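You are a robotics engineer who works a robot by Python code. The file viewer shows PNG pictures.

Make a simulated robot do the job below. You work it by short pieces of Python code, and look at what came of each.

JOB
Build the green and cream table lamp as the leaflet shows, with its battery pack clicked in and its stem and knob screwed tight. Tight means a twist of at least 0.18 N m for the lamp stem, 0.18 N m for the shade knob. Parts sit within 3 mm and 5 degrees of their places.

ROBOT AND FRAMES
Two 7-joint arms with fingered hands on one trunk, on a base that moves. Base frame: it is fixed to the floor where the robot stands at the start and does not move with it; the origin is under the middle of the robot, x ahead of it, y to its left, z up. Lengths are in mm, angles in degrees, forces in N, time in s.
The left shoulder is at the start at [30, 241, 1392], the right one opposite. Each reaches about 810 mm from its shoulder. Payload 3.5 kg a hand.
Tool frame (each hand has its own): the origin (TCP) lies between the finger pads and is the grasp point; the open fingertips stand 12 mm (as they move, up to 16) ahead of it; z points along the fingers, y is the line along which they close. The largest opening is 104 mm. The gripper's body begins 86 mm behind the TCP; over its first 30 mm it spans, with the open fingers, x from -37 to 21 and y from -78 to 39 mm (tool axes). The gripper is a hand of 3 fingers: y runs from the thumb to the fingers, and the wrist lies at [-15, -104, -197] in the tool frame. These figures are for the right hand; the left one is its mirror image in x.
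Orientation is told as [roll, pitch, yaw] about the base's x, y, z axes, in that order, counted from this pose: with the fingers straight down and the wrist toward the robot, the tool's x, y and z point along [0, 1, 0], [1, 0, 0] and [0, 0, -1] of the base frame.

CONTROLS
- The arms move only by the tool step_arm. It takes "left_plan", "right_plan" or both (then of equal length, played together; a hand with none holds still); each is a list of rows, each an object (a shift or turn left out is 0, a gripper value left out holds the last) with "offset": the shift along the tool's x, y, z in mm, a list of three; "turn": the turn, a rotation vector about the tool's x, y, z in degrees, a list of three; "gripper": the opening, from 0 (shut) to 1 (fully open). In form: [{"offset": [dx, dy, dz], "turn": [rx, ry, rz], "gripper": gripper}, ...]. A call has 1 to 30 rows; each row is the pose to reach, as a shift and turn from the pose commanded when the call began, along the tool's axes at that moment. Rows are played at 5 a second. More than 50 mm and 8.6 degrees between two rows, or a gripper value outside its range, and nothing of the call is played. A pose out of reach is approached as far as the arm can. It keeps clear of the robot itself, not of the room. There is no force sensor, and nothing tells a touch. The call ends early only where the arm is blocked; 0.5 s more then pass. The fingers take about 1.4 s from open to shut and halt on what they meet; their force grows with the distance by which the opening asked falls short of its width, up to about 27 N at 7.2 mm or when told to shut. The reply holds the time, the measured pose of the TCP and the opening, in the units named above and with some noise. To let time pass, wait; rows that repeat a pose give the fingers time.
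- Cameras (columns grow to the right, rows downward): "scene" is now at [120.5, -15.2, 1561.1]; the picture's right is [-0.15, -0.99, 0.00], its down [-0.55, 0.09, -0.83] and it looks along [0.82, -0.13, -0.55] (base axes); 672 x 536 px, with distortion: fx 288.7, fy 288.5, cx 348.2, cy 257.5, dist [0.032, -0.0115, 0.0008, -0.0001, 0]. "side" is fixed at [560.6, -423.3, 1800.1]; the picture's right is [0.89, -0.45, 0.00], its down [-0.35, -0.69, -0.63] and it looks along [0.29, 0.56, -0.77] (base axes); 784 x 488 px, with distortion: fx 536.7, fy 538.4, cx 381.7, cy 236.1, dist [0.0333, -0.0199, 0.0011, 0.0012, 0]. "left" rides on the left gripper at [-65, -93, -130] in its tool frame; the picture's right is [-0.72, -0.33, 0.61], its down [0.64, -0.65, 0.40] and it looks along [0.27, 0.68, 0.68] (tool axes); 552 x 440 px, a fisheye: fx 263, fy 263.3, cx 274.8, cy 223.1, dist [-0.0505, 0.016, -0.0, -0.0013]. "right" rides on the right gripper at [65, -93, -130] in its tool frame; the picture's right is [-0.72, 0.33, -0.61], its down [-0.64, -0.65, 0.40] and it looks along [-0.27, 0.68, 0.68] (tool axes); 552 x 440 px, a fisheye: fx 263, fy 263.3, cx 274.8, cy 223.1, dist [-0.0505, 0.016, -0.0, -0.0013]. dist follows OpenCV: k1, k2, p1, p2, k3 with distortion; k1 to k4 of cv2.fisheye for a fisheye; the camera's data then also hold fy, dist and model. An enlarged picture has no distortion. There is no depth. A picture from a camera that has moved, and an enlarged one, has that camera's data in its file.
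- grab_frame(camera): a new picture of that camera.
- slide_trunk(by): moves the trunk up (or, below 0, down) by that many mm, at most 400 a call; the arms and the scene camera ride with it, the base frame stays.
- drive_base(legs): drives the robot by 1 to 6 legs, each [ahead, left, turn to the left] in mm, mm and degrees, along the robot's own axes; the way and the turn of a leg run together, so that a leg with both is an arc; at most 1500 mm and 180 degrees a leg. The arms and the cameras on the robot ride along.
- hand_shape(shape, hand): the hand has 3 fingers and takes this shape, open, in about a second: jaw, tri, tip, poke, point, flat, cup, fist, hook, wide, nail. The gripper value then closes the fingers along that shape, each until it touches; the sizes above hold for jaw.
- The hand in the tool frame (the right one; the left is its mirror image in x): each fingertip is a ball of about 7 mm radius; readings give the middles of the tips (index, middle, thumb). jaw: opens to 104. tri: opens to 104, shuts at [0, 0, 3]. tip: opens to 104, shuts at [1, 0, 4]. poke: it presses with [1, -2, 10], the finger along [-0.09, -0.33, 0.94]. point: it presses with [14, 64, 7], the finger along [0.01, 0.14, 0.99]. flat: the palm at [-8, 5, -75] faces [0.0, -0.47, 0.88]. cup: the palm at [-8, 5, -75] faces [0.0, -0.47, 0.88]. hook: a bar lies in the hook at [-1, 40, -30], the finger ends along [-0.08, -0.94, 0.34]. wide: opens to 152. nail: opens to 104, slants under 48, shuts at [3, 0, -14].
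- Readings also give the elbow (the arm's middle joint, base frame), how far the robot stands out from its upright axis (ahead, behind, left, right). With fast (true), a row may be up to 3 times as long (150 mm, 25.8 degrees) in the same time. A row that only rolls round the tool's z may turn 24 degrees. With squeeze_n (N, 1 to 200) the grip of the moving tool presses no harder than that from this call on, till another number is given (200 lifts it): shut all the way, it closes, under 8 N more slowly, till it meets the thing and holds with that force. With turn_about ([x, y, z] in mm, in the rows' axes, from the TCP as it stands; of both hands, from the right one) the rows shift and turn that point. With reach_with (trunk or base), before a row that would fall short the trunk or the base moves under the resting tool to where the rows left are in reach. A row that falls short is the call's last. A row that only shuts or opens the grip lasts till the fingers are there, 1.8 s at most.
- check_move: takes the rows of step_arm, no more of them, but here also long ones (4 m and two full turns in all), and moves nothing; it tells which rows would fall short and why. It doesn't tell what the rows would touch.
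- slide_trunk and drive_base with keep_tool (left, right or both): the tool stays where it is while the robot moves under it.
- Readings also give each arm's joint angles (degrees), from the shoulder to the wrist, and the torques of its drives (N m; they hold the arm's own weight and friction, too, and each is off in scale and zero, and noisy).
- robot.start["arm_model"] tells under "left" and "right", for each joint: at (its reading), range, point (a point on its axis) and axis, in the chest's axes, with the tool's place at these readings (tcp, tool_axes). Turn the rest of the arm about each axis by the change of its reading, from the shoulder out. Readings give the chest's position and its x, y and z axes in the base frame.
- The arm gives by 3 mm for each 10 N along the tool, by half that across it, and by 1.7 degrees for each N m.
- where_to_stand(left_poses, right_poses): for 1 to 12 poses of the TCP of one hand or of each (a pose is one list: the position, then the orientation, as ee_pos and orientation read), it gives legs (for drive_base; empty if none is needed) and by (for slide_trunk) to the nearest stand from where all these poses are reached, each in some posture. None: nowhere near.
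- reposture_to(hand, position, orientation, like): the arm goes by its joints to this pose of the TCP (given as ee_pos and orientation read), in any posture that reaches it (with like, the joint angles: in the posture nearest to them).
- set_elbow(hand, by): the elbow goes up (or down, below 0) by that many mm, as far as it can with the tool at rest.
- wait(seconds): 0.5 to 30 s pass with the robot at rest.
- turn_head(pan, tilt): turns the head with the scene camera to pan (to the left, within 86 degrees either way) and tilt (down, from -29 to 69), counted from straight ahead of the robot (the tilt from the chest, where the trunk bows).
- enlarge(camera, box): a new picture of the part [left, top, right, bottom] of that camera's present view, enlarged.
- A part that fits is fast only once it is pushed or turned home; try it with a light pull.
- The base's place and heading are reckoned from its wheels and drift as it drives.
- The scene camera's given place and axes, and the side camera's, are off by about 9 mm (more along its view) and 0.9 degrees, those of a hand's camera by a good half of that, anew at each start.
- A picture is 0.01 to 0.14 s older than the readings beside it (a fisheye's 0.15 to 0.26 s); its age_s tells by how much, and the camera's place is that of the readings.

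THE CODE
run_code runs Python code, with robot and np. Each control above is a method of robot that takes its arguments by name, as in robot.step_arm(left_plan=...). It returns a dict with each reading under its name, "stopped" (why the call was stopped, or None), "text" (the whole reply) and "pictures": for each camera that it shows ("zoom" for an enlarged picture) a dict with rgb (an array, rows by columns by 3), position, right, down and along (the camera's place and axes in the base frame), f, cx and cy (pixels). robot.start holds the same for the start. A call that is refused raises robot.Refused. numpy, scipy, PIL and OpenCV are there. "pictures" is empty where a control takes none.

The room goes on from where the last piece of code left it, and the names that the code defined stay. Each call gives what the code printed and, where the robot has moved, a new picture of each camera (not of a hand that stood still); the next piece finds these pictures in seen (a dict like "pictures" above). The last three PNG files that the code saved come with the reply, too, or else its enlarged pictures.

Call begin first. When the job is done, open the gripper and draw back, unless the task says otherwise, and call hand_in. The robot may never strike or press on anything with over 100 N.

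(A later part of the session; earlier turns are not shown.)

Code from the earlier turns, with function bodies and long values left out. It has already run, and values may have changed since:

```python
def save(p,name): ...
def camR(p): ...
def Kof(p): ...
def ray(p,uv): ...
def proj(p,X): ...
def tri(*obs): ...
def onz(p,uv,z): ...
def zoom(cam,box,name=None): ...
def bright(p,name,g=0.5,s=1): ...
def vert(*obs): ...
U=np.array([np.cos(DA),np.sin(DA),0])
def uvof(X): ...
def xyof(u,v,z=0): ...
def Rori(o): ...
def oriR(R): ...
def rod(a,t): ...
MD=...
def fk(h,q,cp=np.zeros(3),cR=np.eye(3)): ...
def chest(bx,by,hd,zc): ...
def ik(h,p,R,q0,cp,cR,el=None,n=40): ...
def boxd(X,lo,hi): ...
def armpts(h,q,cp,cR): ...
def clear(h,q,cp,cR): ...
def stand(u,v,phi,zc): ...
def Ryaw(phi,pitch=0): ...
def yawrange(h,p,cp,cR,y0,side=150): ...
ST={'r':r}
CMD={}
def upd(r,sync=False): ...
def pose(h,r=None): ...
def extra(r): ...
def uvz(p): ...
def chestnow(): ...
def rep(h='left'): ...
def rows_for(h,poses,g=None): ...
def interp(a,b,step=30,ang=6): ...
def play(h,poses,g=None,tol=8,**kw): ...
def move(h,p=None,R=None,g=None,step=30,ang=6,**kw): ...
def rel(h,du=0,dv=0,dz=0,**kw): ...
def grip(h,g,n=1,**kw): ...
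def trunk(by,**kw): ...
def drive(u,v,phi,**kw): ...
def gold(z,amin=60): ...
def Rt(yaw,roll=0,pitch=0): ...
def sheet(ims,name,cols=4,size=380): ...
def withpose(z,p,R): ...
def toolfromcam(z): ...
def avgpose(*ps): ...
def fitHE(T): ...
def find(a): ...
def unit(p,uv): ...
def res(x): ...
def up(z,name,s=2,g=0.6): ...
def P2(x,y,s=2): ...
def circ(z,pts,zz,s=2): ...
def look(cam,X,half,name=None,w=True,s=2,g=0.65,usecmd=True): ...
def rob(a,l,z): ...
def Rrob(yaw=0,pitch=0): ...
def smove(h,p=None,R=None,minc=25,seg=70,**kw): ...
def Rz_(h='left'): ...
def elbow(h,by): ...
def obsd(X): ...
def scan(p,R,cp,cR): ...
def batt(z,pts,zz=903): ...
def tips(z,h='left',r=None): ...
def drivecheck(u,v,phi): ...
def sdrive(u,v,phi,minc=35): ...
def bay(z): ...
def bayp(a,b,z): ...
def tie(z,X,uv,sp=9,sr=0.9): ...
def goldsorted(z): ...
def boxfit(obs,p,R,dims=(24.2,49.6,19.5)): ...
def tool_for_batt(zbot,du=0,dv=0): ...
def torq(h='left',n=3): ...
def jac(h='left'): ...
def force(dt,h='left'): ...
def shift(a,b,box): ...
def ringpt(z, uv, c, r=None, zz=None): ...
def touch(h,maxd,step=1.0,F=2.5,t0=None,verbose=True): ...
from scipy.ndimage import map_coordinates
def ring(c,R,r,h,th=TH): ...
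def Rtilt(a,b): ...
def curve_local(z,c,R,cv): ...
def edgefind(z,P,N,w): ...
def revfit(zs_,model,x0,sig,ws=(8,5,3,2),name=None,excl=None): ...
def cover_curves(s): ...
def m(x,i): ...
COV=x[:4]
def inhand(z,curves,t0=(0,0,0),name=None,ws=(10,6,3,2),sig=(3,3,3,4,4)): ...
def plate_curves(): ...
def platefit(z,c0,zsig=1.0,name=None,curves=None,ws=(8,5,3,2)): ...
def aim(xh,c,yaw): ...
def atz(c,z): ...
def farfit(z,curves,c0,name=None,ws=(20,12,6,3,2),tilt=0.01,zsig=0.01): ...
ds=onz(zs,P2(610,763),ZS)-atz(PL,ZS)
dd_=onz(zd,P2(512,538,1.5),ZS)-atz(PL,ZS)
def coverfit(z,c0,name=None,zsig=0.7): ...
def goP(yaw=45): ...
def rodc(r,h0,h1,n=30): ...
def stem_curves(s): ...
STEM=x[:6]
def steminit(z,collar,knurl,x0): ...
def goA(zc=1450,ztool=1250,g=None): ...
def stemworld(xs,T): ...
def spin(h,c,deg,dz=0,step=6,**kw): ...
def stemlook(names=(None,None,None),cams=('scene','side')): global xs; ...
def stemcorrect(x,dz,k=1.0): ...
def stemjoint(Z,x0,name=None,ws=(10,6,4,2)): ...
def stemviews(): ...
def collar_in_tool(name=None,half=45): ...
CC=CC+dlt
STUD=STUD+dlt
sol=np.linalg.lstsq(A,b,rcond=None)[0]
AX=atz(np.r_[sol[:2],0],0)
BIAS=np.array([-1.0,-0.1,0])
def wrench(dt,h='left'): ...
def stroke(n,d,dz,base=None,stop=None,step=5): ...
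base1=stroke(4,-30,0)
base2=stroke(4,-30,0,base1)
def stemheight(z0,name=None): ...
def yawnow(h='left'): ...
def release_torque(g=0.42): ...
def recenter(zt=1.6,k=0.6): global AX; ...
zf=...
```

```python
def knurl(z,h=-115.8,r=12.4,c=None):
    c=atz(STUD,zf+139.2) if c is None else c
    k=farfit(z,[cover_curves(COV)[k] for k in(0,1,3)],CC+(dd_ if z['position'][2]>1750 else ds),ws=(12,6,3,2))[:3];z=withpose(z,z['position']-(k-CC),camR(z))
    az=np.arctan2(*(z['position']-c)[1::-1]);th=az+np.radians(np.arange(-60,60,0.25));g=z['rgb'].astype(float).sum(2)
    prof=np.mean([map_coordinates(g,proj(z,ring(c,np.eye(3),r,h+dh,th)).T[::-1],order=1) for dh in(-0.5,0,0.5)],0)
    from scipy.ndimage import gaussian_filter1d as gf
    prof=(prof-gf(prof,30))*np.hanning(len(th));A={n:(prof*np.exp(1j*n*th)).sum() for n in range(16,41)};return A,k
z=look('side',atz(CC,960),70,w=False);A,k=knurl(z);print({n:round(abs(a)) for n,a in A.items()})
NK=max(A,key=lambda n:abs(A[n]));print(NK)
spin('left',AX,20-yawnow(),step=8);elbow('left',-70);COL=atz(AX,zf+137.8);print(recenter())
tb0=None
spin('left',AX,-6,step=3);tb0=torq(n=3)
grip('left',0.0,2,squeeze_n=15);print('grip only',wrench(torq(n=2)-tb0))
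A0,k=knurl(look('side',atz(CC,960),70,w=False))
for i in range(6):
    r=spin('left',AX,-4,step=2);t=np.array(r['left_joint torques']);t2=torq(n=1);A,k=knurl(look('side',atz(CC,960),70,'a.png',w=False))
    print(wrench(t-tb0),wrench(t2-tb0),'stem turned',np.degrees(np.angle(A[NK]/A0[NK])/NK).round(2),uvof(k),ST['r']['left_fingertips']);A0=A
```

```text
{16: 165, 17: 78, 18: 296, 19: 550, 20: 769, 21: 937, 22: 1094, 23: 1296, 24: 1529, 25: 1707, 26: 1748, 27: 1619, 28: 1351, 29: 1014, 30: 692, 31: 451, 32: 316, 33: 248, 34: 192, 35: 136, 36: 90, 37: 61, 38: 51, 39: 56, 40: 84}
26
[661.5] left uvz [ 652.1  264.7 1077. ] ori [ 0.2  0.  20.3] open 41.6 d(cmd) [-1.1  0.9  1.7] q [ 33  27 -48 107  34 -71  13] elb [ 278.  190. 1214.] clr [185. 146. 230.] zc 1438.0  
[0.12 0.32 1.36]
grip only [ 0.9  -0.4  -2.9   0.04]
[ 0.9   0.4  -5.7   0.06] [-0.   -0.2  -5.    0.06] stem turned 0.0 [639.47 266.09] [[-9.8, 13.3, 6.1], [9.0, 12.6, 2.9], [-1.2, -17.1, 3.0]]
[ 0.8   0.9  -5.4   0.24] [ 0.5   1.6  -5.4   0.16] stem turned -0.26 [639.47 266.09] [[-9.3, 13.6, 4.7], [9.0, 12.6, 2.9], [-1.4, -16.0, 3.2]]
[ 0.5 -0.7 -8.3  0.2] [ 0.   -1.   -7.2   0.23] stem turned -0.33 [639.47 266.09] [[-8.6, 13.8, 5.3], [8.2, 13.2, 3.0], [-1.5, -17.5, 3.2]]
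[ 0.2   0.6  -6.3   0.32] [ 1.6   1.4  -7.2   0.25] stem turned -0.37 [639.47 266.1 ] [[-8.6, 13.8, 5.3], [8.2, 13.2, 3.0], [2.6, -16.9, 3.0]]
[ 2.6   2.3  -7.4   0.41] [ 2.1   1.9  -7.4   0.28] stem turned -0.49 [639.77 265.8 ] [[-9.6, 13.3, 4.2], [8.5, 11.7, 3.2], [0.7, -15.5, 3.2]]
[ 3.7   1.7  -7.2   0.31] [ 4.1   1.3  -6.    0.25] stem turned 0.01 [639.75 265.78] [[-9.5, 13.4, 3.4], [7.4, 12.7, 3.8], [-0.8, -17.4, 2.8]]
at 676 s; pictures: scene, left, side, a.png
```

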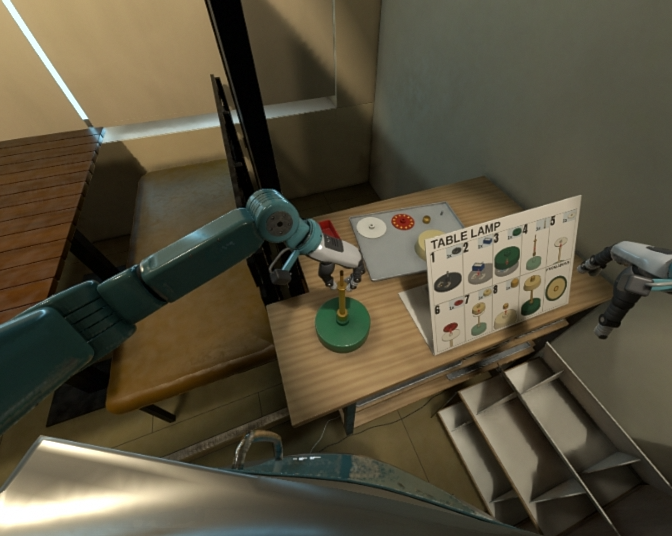

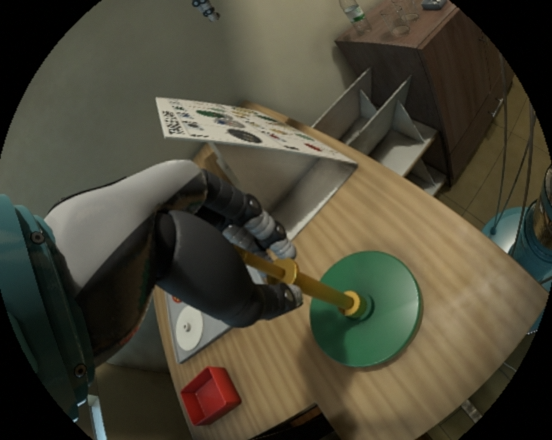

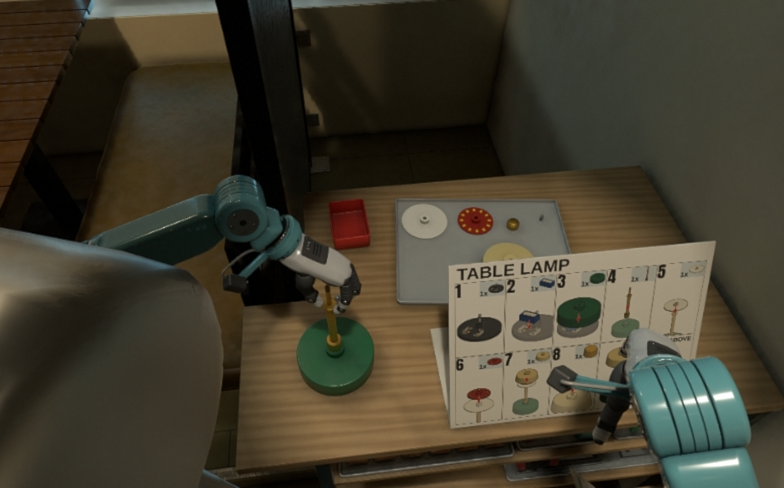

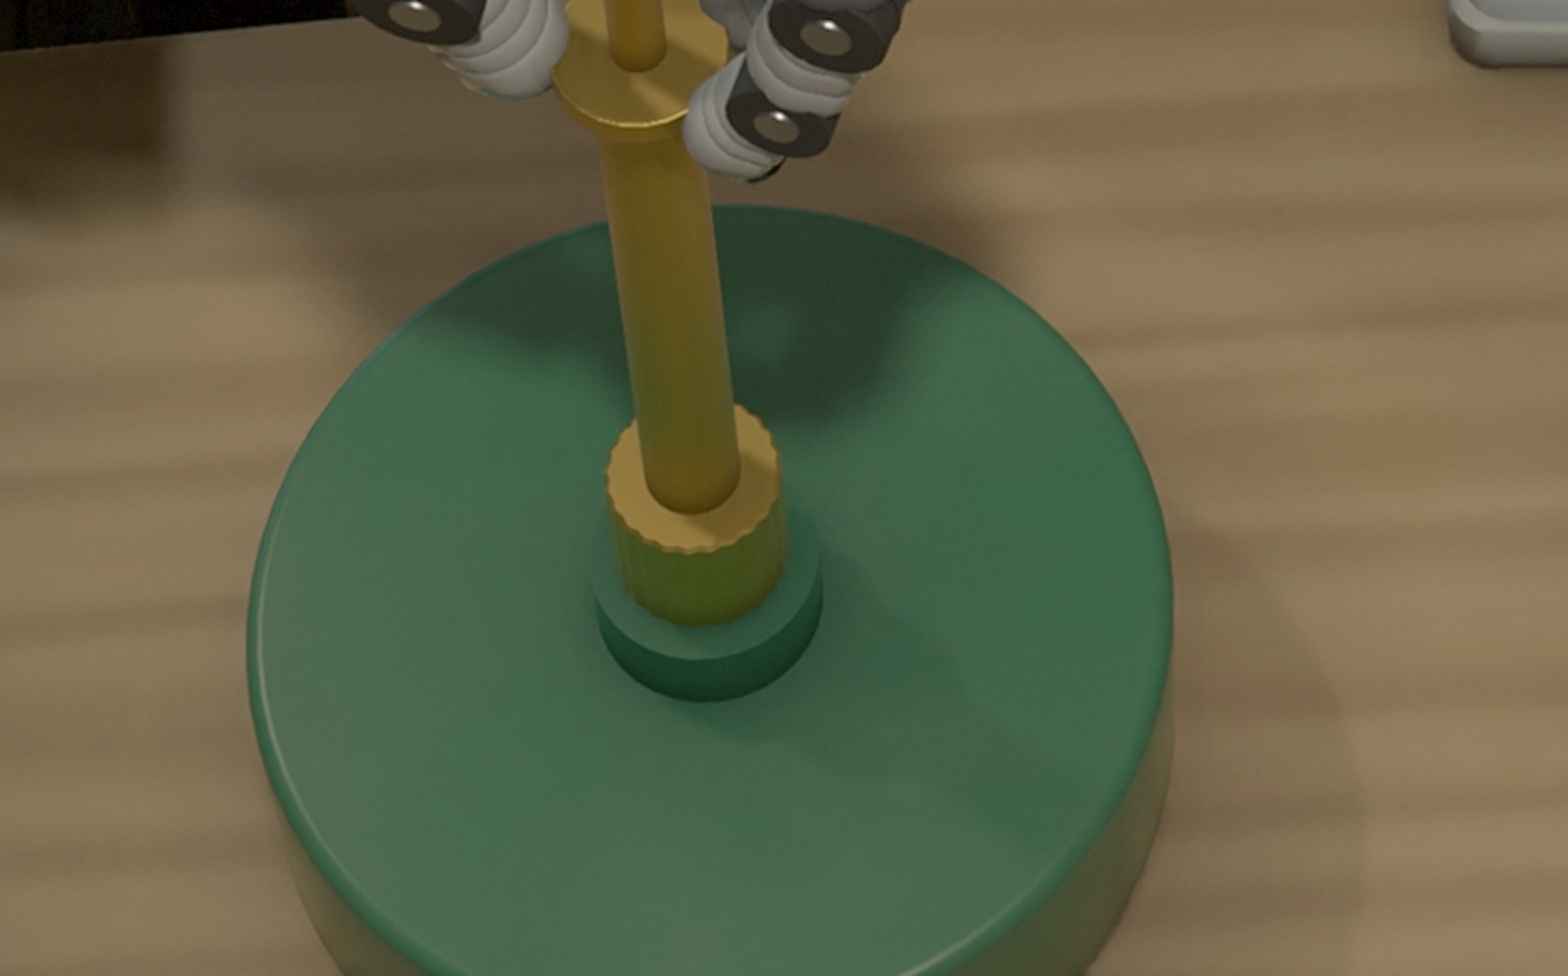

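```python
w,dt=release_torque();print('release',w,dt.round(2))
spin('left',AX,36-yawnow(),step=8);print(recenter(zt=2.6,k=0.8))
def tighten(sq,n=7,d=-4,dz=-0.12,g=0.42,watch=None):
    p0=CMD['left'];B=[]
    spin('left',AX,8,step=4);spin('left',AX,-8,step=2)
    for i in range(n):
        r=spin('left',AX,d,step=2);B.append((np.array(r['left_joint torques']),torq(n=1)))
    spin('left',AX,-d*n+8,step=6);spin('left',AX,-8,step=2)
    grip('left',0.0,2,squeeze_n=sq);A0=watch() if watch else None
    for i in range(n):
        r=spin('left',AX,d,dz=dz,step=2);t=np.array(r['left_joint torques']);t2=torq(n=1);s=''
        if watch: A=watch();s=f'turned {np.degrees(np.angle(A[0]/A0[0])/A[2]):.2f} base {uvof(A[1])}';A0=A
        print(wrench(t-B[i][0]),wrench(t2-B[i][1]),'dt7',round((t2-B[i][1])[6],3),s,ST['r']['left_opening'])
    w,dt=release_torque(g);print('release',w,dt.round(2))
def watch_stem():
    A,k=knurl(look('side',atz(CC,960),70,w=False));return A[26],k,26
tighten(20,watch=watch_stem);zf=stemheight(zf,'a.png')
```

```text
release [ 2.9   1.7  -4.1   0.09] [ 0.63 -0.02  0.54  0.91  0.53 -0.32  0.03]
[-1.05 -0.86  1.34]
[ 0.5  -0.   -1.4  -0.14] [-0.3  -0.5  -0.4   0.04] dt7 -0.04 turned -0.07 base [639.76 265.78] 13.8
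[-0.9  -1.5  -1.8   0.05] [-1.7  -2.5  -0.9   0.05] dt7 -0.1 turned -0.07 base [639.76 265.79] 14.9
[-1.1  -0.2  -0.1   0.04] [-1.    0.   -0.3   0.08] dt7 -0.03 turned -0.12 base [639.75 265.79] 14.9
[-0.5  -0.3   0.2   0.07] [-0.4 -0.7  0.2  0.1] dt7 -0.12 turned -0.27 base [639.76 265.79] 14.1
[-0.8   0.8   0.4   0.16] [-0.6  0.7  0.1  0.2] dt7 -0.12 turned -3.45 base [639.77 265.79] 14.0
[-2.2   0.2  -1.    0.16] [-2.2   0.4  -1.6   0.19] dt7 -0.08 turned -3.17 base [639.76 265.8 ] 14.0
[ 5.3   6.2   1.6  -0.04] [5.5  6.   3.   0.03] dt7 0.06 turned -2.22 base [639.31 265.04] 7.9
release [5.7  5.8  3.3  0.04] [-3.95  0.73 -3.16 -0.56  1.11 -1.66  0.06]
gap over hub 0.31 du 0.16 cover in side cam [638.78 265.25]
at 712 s; pictures: scene, left, side, a.png
```

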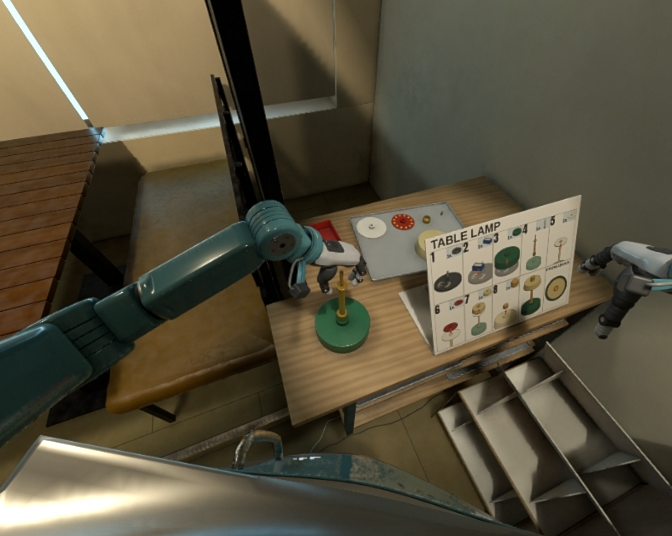

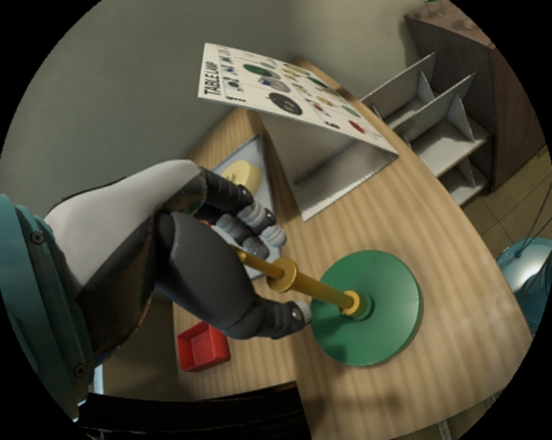

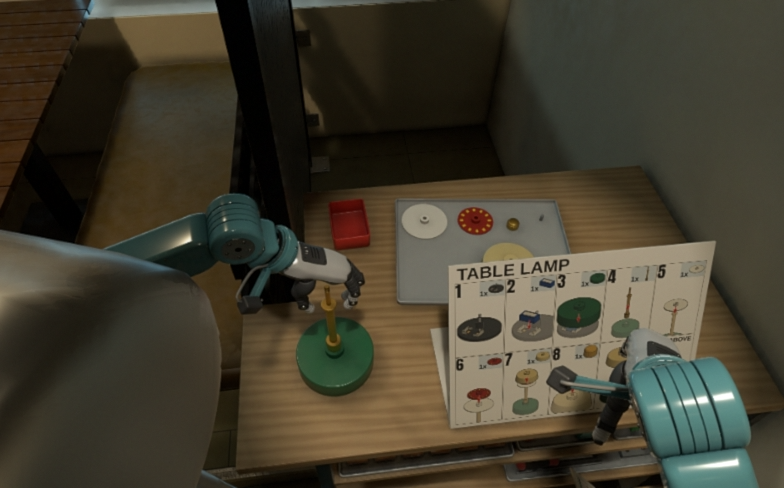

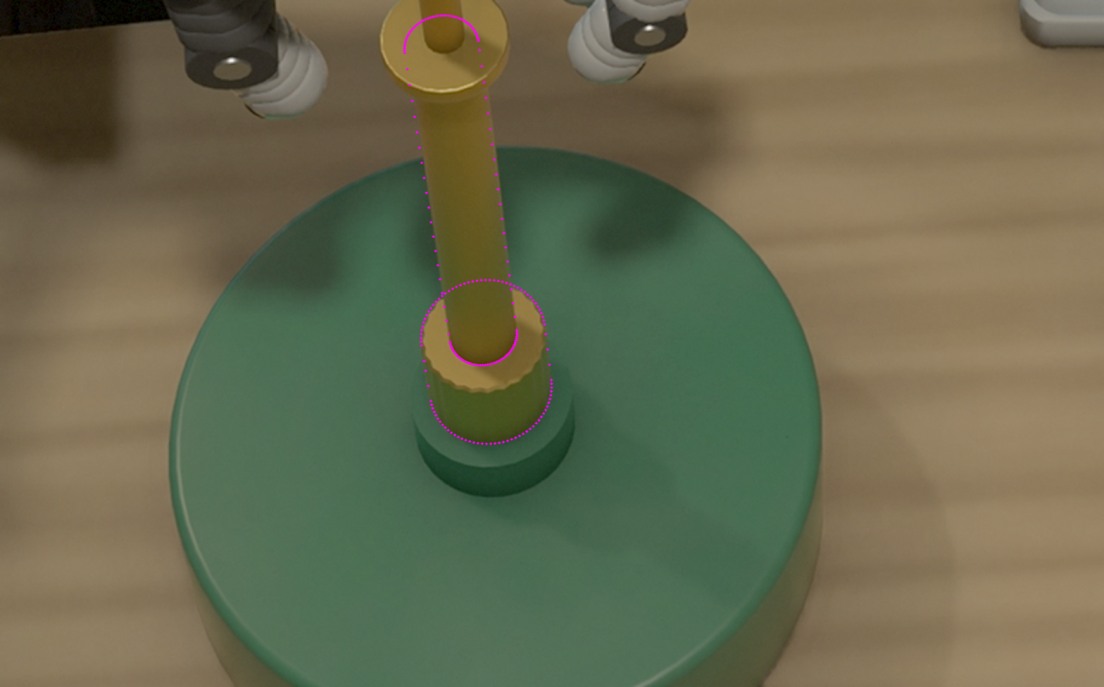

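```python
def Rlean(yaw,lam): return Rt(yaw)@rod([0,1,0],np.radians(-lam))
print(uvz(Rlean(90,70)[:,2]),uvz(Rlean(90,70)[:,0]))
cp,cR=chestnow()
for zc in [1438,1350]:
  cp,cR=stand(492,-158,60,zc)
  for lam in [50,70]:
    for yw in [130,110,90,70]:
        q,e=ik('left',atz(AX,951),Rlean(yw,lam),ST['r']['left_joint angles'],cp,cR,n=80);P=fk('left',q,cp,cR)[2];print(zc,lam,yw,q.round(),round(e,1),clear('left',q,cp,cR).round(),uvz(P[3]).round(),uvz(P[5]).round())
def facets(z,k):
    th=np.radians(np.arange(0,360,0.25));P=proj(z,ring(k,np.eye(3),COV[0]-0.3,COV[1]-1.2,th));T=np.roll(P,-1,0)-np.roll(P,1,0);N=np.c_[T[:,1],-T[:,0]];N/=np.linalg.norm(N,axis=1)[:,None]
    im=z['rgb'].astype(float);g=(im[...,0]-im[...,1]);s=np.arange(-5,5.01,0.25);Q=P[:,None]+s[None,:,None]*N[:,None];I=map_coordinates(g,[Q[...,1],Q[...,0]],order=1,mode='nearest')
    a,b=I[:,:6].mean(1),I[:,-6:].mean(1);e=((I-a[:,None])/(b-a+1e-6)[:,None]).mean(1)*10
    az=np.arctan2(*(k-z['position'])[1::-1]);rel_=(th-az+np.pi)%(2*np.pi)-np.pi;m=(abs(rel_)<1.5)&(abs(rel_)>0.3)&(abs(b-a)>12)
    from scipy.ndimage import gaussian_filter1d as gf
    e=np.clip(e,0,10)*m;e=(e-gf(e,16,mode='wrap')/np.maximum(gf(m*1.,16,mode='wrap'),1e-3))*m
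    return {n:(e*np.exp(1j*n*th)).sum()/m.sum() for n in range(24,100)}
z=look('side',atz(CC,935),70,w=False);A,k=knurl(z);Fa=facets(z,k);print(sorted([(round(abs(a),3),n) for n,a in Fa.items()])[::-1][:6])
```

```text
[ 0.94 -0.   -0.34] [-0.34  0.   -0.94]
1438 50 130 [ -8. -23. -13.  78. -85. -41. 140.] 0.1 [226. 150.  78.] [ 396.  -91. 1162.] [ 597.   79. 1066.]
1438 50 110 [-12. -23.  -2.  87. -46. -18.  89.] 0.2 [208. 185.  78.] [ 383. -104. 1161.] [ 538.  110. 1066.]
1438 50 90 [ -7.  -2. -13.  89.   0. -22.  58.] 0.0 [188. 196.  77.] [ 304.  -37. 1135.] [ 492.  158. 1066.]
1438 50 70 [  4.  17. -28.  83.  42. -22.  35.] 0.0 [166. 202.  77.] [ 252.   59. 1147.] [ 466.  220. 1066.]
1438 70 130 [ -7. -21. -10.  65.  54.  37.  13.] 0.0 [234. 179.  53.] [ 389.  -83. 1157.] [ 575.   60. 1004.]
1438 70 110 [-11. -17.  -2.  74.  10.  11.  50.] 0.0 [212. 199.  53.] [ 359.  -86. 1150.] [ 510.   99. 1004.]
1438 70 90 [ -1.  13. -31.  75.  51.   9.  40.] 0.1 [187. 213.  53.] [ 259.   22. 1139.] [ 463.  158. 1004.]
1438 70 70 [  4.  11. -19.  66. 114. -27. -34.] 0.0 [161. 215.  53.] [ 276.   48. 1142.] [ 439.  230. 1004.]
1350 50 130 [-12. -23. -21. 100. -71. -51. 119.] 0.1 [226. 150.  77.] [ 390. -108. 1078.] [ 597.   79. 1066.]
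1350 50 110 [-14. -17. -15. 108. -38. -38.  84.] 0.0 [209. 184.  77.] [ 358. -105. 1068.] [ 538.  110. 1066.]
1350 50 90 [ -8.   2. -18. 110.  -4. -41.  67.] 0.0 [188. 196.  77.] [ 285.  -29. 1047.] [ 492.  158. 1066.]
1350 50 70 [  2.  19. -23. 105.  30. -39.  49.] 0.0 [166. 202.  77.] [ 238.   58. 1060.] [ 466.  220. 1066.]
1350 70 130 [ -16.  -23.  -16.   92. -104.  -32.  162.] 0.0 [234. 179.  53.] [ 378. -124. 1080.] [ 575.   60. 1004.]
1350 70 110 [-19. -23.  -4. 100.  -5.  -6.  59.] 0.2 [212. 199.  53.] [ 368. -130. 1080.] [ 510.   99. 1004.]
1350 70 90 [-11.   4. -14. 100.  28. -14.  49.] 0.0 [187. 213.  53.] [ 269.  -39. 1049.] [ 463.  158. 1004.]
1350 70 70 [  2.  24. -27.  93.  81. -17.  15.] 0.1 [161. 215.  53.] [ 219.   68. 1067.] [ 439.  230. 1004.]
[(np.float64(0.045), 64), (np.float64(0.035), 63), (np.float64(0.027), 67), (np.float64(0.023), 61), (np.float64(0.022), 99), (np.float64(0.02), 98)]
at 712 s; pictures: 1145_zoom.png
```

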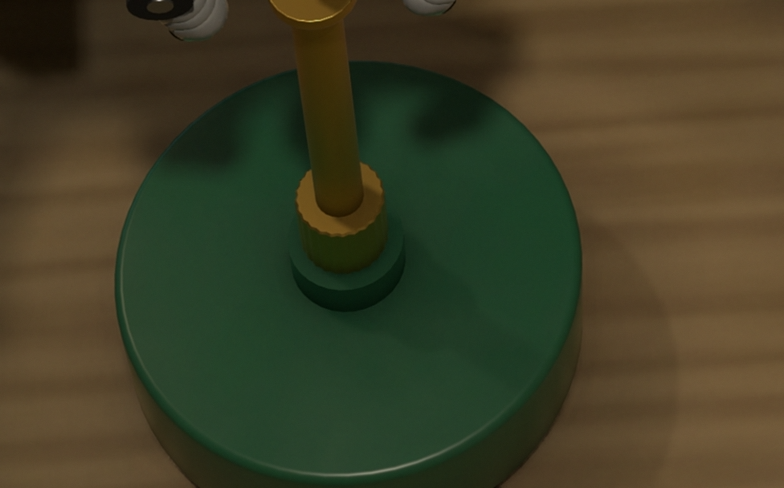

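```python
import inspect
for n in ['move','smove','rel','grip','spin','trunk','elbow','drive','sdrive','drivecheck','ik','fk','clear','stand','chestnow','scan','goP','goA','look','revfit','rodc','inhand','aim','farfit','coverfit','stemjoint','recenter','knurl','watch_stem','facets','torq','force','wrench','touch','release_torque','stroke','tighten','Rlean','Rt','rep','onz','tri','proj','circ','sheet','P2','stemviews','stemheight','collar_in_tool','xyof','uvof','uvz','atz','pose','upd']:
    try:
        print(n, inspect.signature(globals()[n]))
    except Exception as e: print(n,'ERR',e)
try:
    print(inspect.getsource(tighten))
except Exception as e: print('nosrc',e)
print(AX,CC,STUD)
print(STEM,COV)
print(rep('left'))
print(ST['r']['text'])
```

```text
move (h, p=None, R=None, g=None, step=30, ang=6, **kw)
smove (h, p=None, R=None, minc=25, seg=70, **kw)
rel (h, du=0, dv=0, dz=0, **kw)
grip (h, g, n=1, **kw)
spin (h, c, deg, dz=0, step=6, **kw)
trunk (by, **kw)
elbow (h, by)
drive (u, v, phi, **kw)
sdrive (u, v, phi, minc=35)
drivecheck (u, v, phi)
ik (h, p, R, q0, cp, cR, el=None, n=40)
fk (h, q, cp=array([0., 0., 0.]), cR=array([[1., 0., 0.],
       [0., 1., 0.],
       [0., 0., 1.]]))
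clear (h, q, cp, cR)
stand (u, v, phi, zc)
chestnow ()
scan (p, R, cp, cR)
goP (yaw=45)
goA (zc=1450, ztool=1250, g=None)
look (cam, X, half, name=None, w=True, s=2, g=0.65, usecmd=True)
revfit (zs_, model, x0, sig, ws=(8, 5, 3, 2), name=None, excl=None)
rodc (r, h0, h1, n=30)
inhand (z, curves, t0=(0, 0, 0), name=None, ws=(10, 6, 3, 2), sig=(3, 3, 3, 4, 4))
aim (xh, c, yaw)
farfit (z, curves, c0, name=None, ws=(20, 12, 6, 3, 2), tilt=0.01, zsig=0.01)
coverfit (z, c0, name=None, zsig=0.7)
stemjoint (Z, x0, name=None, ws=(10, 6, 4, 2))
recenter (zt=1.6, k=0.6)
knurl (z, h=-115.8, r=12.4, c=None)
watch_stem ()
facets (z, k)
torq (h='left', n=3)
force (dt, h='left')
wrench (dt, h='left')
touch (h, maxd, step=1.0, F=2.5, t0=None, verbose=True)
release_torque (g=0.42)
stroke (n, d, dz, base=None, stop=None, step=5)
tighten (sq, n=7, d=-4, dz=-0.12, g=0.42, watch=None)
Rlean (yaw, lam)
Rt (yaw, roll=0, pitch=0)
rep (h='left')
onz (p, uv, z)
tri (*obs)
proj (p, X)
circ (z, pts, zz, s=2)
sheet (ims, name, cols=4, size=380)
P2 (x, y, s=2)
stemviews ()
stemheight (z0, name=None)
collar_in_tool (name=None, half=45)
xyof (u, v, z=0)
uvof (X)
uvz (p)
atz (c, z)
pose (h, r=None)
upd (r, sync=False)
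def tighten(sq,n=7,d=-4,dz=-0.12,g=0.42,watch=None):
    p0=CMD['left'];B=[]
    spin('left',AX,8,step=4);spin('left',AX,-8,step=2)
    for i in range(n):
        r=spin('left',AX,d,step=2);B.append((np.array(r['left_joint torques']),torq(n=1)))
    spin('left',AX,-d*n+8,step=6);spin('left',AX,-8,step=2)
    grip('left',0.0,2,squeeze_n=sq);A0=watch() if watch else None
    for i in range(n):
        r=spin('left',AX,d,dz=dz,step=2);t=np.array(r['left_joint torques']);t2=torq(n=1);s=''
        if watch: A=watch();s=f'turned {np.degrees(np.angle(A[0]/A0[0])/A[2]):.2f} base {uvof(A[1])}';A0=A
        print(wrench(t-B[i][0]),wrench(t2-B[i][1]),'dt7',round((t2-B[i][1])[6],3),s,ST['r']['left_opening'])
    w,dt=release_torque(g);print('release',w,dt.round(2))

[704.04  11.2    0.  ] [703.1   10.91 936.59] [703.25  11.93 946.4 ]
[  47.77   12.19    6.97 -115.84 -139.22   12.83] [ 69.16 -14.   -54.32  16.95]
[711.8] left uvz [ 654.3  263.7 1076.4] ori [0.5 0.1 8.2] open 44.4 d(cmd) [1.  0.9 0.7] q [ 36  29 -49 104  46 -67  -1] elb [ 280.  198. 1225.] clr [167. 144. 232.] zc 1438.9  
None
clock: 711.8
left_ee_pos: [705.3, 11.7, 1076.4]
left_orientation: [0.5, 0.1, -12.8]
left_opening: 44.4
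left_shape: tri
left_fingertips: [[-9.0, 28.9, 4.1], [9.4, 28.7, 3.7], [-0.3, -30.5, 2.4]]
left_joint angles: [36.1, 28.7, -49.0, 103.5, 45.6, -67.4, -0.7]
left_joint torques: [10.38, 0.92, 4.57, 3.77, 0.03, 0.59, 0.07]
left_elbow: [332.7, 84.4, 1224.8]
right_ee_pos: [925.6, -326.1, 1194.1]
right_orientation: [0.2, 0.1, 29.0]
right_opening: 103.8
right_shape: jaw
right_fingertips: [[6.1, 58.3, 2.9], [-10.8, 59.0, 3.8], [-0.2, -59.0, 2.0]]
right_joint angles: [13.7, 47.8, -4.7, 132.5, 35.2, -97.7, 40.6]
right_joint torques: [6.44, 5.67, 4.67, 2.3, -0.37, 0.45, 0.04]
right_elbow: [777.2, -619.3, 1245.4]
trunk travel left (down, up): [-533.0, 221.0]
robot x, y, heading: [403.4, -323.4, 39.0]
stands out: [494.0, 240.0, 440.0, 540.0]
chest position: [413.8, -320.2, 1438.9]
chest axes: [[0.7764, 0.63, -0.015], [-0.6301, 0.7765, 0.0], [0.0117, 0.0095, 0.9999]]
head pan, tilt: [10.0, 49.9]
at 712 s; pictures: none, as the robot has not moved
```

```python
z=look('scene',atz(CC,1000),170,'a.png',w=False,s=1)
z=look('side',atz(CC,1000),170,'b.png',w=False,s=1)
```

```text
at 712 s; pictures: a.png, b.png
```

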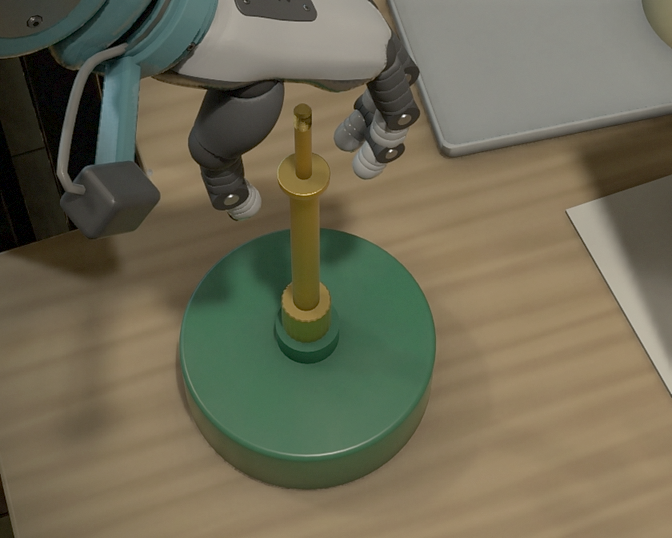

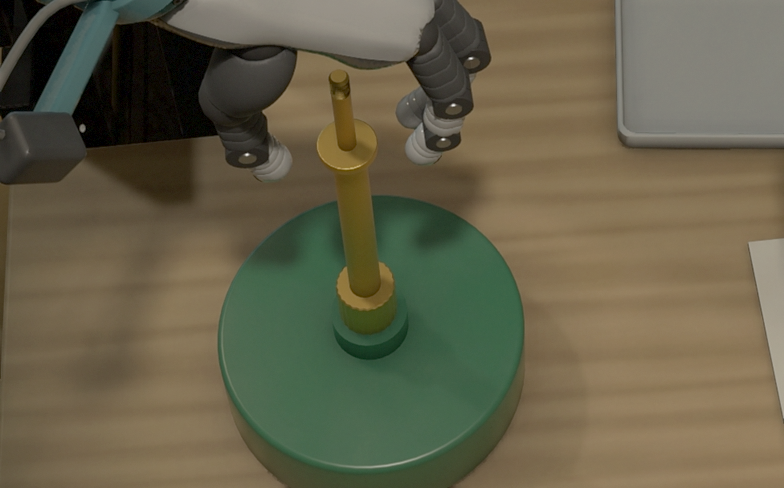

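```python
grip('left',0.6,1)
move('left',atz(CMD['left'][0],1150),step=20)
# dry check
cp,cR=chestnow();q=np.array(ST['r']['left_joint angles'])
seq=[(xyof(600,263,1150),Rt(50)),(xyof(590,263,1120),Rlean(80,20)),(xyof(590,263,1050),Rlean(88,45)),(xyof(600,263,1003),Rlean(88,45)),(xyof(653,263,953),Rlean(88,45)),(xyof(653,263,953),Rlean(50,45))]
for dz in (0,-60):
    qq=q.copy();print('dz',dz, 'right clr',clear('right',ST['r']['right_joint angles'],cp+[0,0,dz],cR).round())
    last=CMD['left']
    for p,R in seq:
        for pp,RR in interp(last,(p,R),30,8):
            qq,e=ik('left',pp,RR,qq,cp+[0,0,dz],cR)
        last=(p,R);print(uvz(p).round(),qq.round(),round(e,1),clear('left',qq,cp+[0,0,dz],cR).round())
print(MD['left']['rng'].T)
rep()
```

```text
dz 0 right clr [542. 242. 356.]
[ 600.  263. 1150.] [ 34.  29. -44. 126.  22. -97.  46.] 0.0 [184. 207. 305.]
[ 590.  263. 1120.] [ 16.  28. -36. 130.   7. -91.  72.] 0.0 [182. 227. 270.]
[ 590.  263. 1050.] [ -6.  29. -28. 120.  -4. -47.  89.] 0.0 [185. 250. 182.]
[ 600.  263. 1003.] [ -6.  25. -30. 109.  -8. -39.  90.] 0.0 [185. 241. 135.]
[653. 263. 953.] [ -1.  14. -32.  92. -15. -32.  91.] 0.0 [186. 192.  85.]
[653. 263. 953.] [ 48.  37. -96.  77.  42.   2.  75.] 0.0 [149. 197.  85.]
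dz -60 right clr [542. 212. 298.]
[ 600.  263. 1150.] [  43.   29.  -44.  129.   30. -105.   49.] 0.0 [184. 207. 299.]
[ 590.  263. 1120.] [  27.   29.  -37.  135.   14. -102.   76.] 0.0 [182. 227. 270.]
[ 590.  263. 1050.] [ -1.  33. -29. 130.   1. -59.  92.] 0.0 [185. 250. 182.]
[ 600.  263. 1003.] [ -3.  30. -31. 121.  -4. -51.  92.] 0.0 [185. 241. 135.]
[653. 263. 953.] [  2.  19. -36. 105. -11. -44.  93.] 0.0 [186. 192.  85.]
[653. 263. 953.] [ 44.  43. -82.  91.  56. -11.  57.] 0.1 [149. 197.  85.]
[[ -66.  -23. -147.    2. -164. -115. -172.]
 [ 170.  147.  147.  144.  164.  115.  172.]]
[713.8] left uvz [ 653.2  261.2 1150.4] ori [0.5 0.2 8.3] open 61.0 d(cmd) [-0.1 -1.5  0.4] q [ 43  29 -46 110  50 -78   4] elb [ 289.  220. 1247.] clr [169. 161. 306.] zc 1438.9  ["left joints allow a turn about the tool's z of: [180.0, -70.0]"]
at 714 s; pictures: scene, left, side
```

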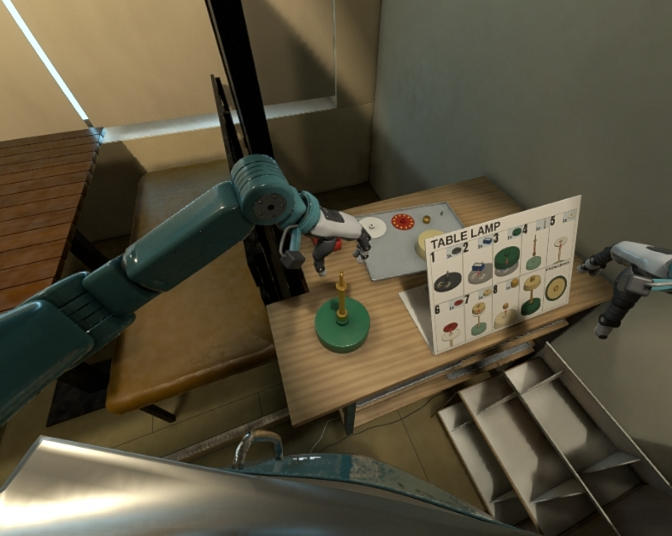

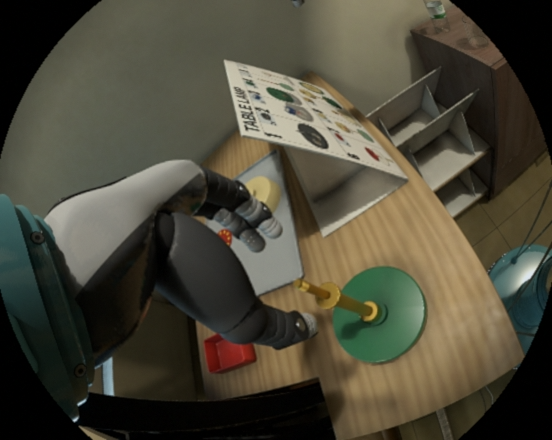

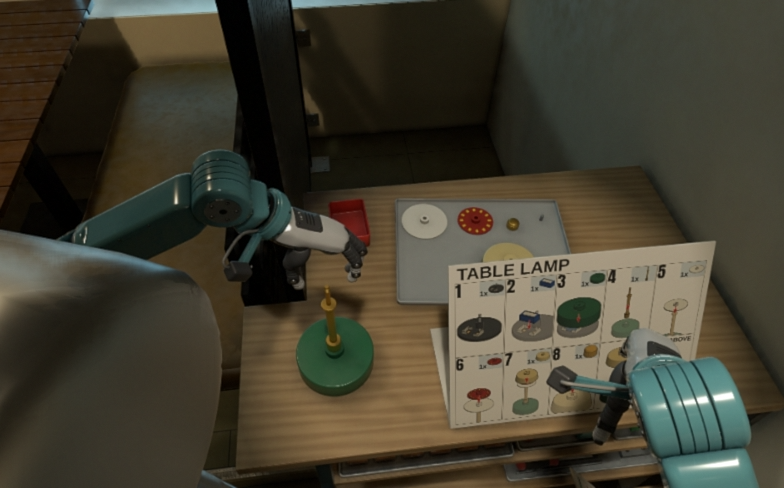

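```python
zl=zoom('scene',[420,190,600,360]);bright(zl,'leaf.png',0.8,2)
zc_=look('left',atz(CC,930),95);c=coverfit(zc_,CC-xyof(0.9,1.6));print('old',uvz(CC),uvz(STUD),uvz(AX))
smove('left',xyof(590,263,1190),Rt(40))
trunk(-80)
smove('left',xyof(585,263,1100),Rlean(80,20));rep()
smove('left',xyof(590,263,1030),Rlean(95,45));rep()
zc_=look('left',atz(CC,950),110,'a.png')
```

```text
cover [652.66 260.52 935.71] [-0.37  0.06]
old [652.49 262.15 936.59] [652.27 263.16 946.4 ] [653.27 262.76   0.  ]
trunk [417.9, -315.8, 1360.7] None []
[721.2] left uvz [ 583.9  261.3 1099.8] ori [-19.8   0.3  79.9] open 61.0 d(cmd) [-1.1 -1.7 -0.2] q [  22   24  -32  137   10 -104   69] elb [ 270.  150. 1102.] clr [183. 230. 239.] zc 1360.6  ["left joints allow a turn about the tool's z of: [260.0, -10.0]"]
[723.2] left uvz [ 589.   259.7 1029.7] ori [-44.7   0.1  95.1] open 61.0 d(cmd) [-1.  -3.3 -0.3] q [ -6  23 -26 132  -9 -64  89] elb [ 208.   33. 1078.] clr [195. 249. 161.] zc 1360.6  ["left joints allow a turn about the tool's z of: [330.0, -50.0]"]
at 724 s; pictures: scene, right, left, side, leaf.png, a.png
```

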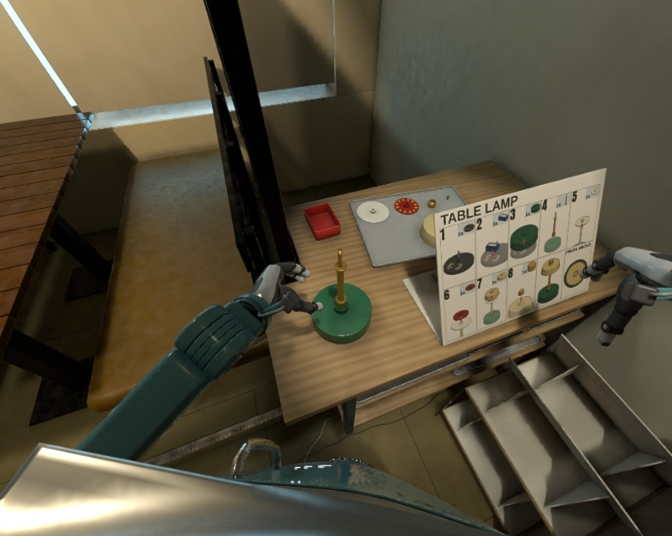

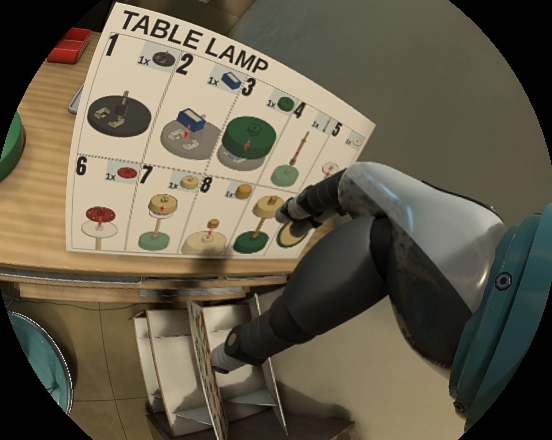

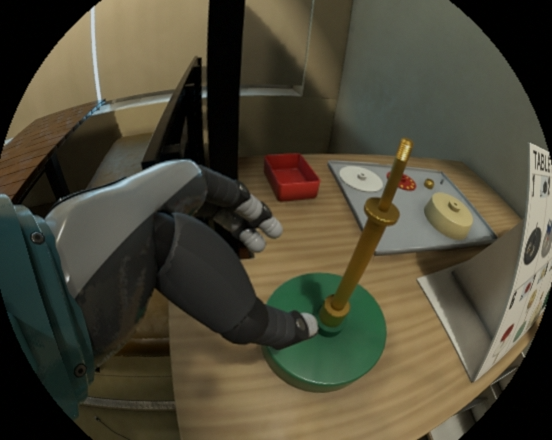

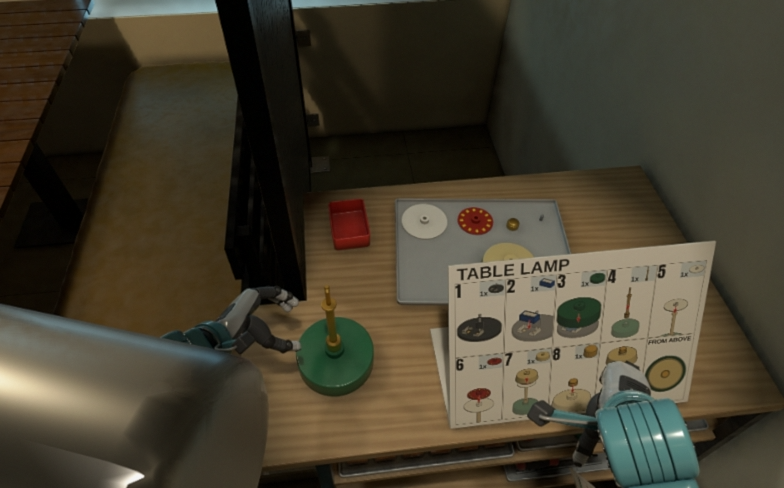

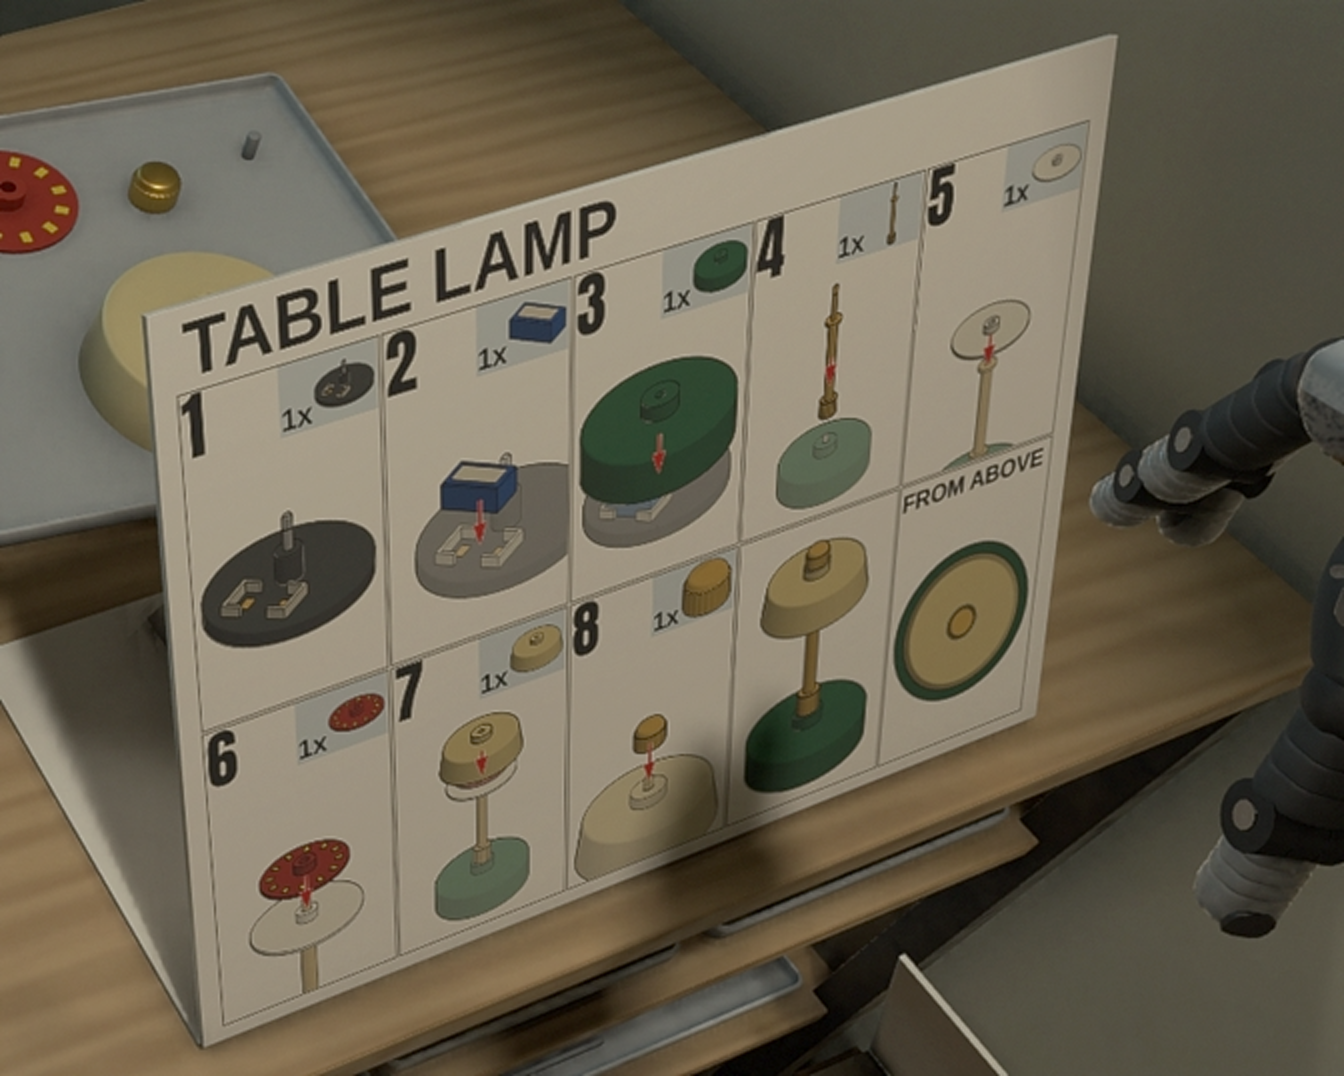

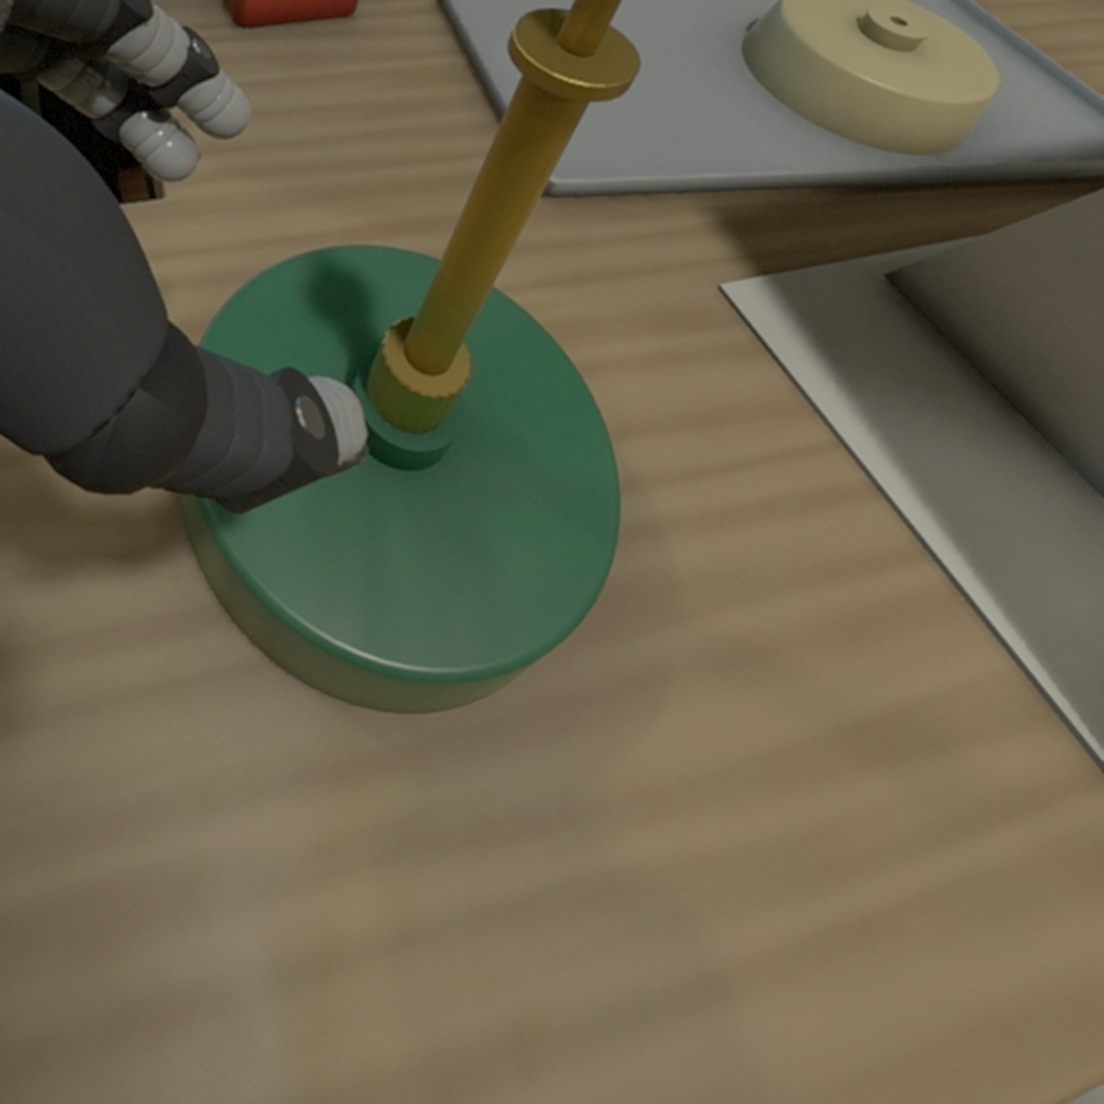

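```python
upd(robot.wait(seconds=0.5));rep()
def nutfit(name=None,c0=None):
    z=look('left',atz(NUT,965),75)
    def m(x,i):
        return x[:3]+[0,0,139.2],np.eye(3),stem_curves(STEM)[2:]+[[(COV[3],-139.5),(COV[3],-139.5+COV[1])]]
    x,sd=revfit([z],m,atz(NUT,936.6),[3,3,0.7],(12,8,4,2),name);p,R=z['tool'];print('foot',uvz(x),sd.round(2));return x,z
NUT=xyof(652.5,261,951)
c=coverfit(zc_,CC-xyof(0,1.6))
Rn_=Rlean(98,45)
def nutpose(R,back=0,z=951): return atz(NUT,z)-R@[0,0,3.5+back]
smove('left',nutpose(Rn_,45),Rn_,step=15);rep()
x,z=nutfit('a.png')
```

```text
[724.2] left uvz [ 589.   260.2 1029.5] ori [-44.7   0.1  95.1] open 61.0 d(cmd) [-1.  -2.8 -0.5] q [ -6  23 -26 132  -9 -64  89] elb [ 208.   33. 1078.] clr [194. 249. 160.] zc 1360.6  
cover [654.05 260.73 936.85] [-0.29 -0.07]
[725.3] left uvz [618.2 255.1 985.2] ori [-44.6   0.1  97.7] open 61.0 d(cmd) [-0.3 -1.1 -0.1] q [ -6  16 -30 122 -19 -58  92] elb [ 236.   11. 1065.] clr [203. 218. 119.] zc 1359.5  ["left joints allow a turn about the tool's z of: [330.0, -30.0]"]
foot [653.73 264.38 936.32] [0.18 0.13 0.32]
at 726 s; pictures: scene, left, side, a.png
```

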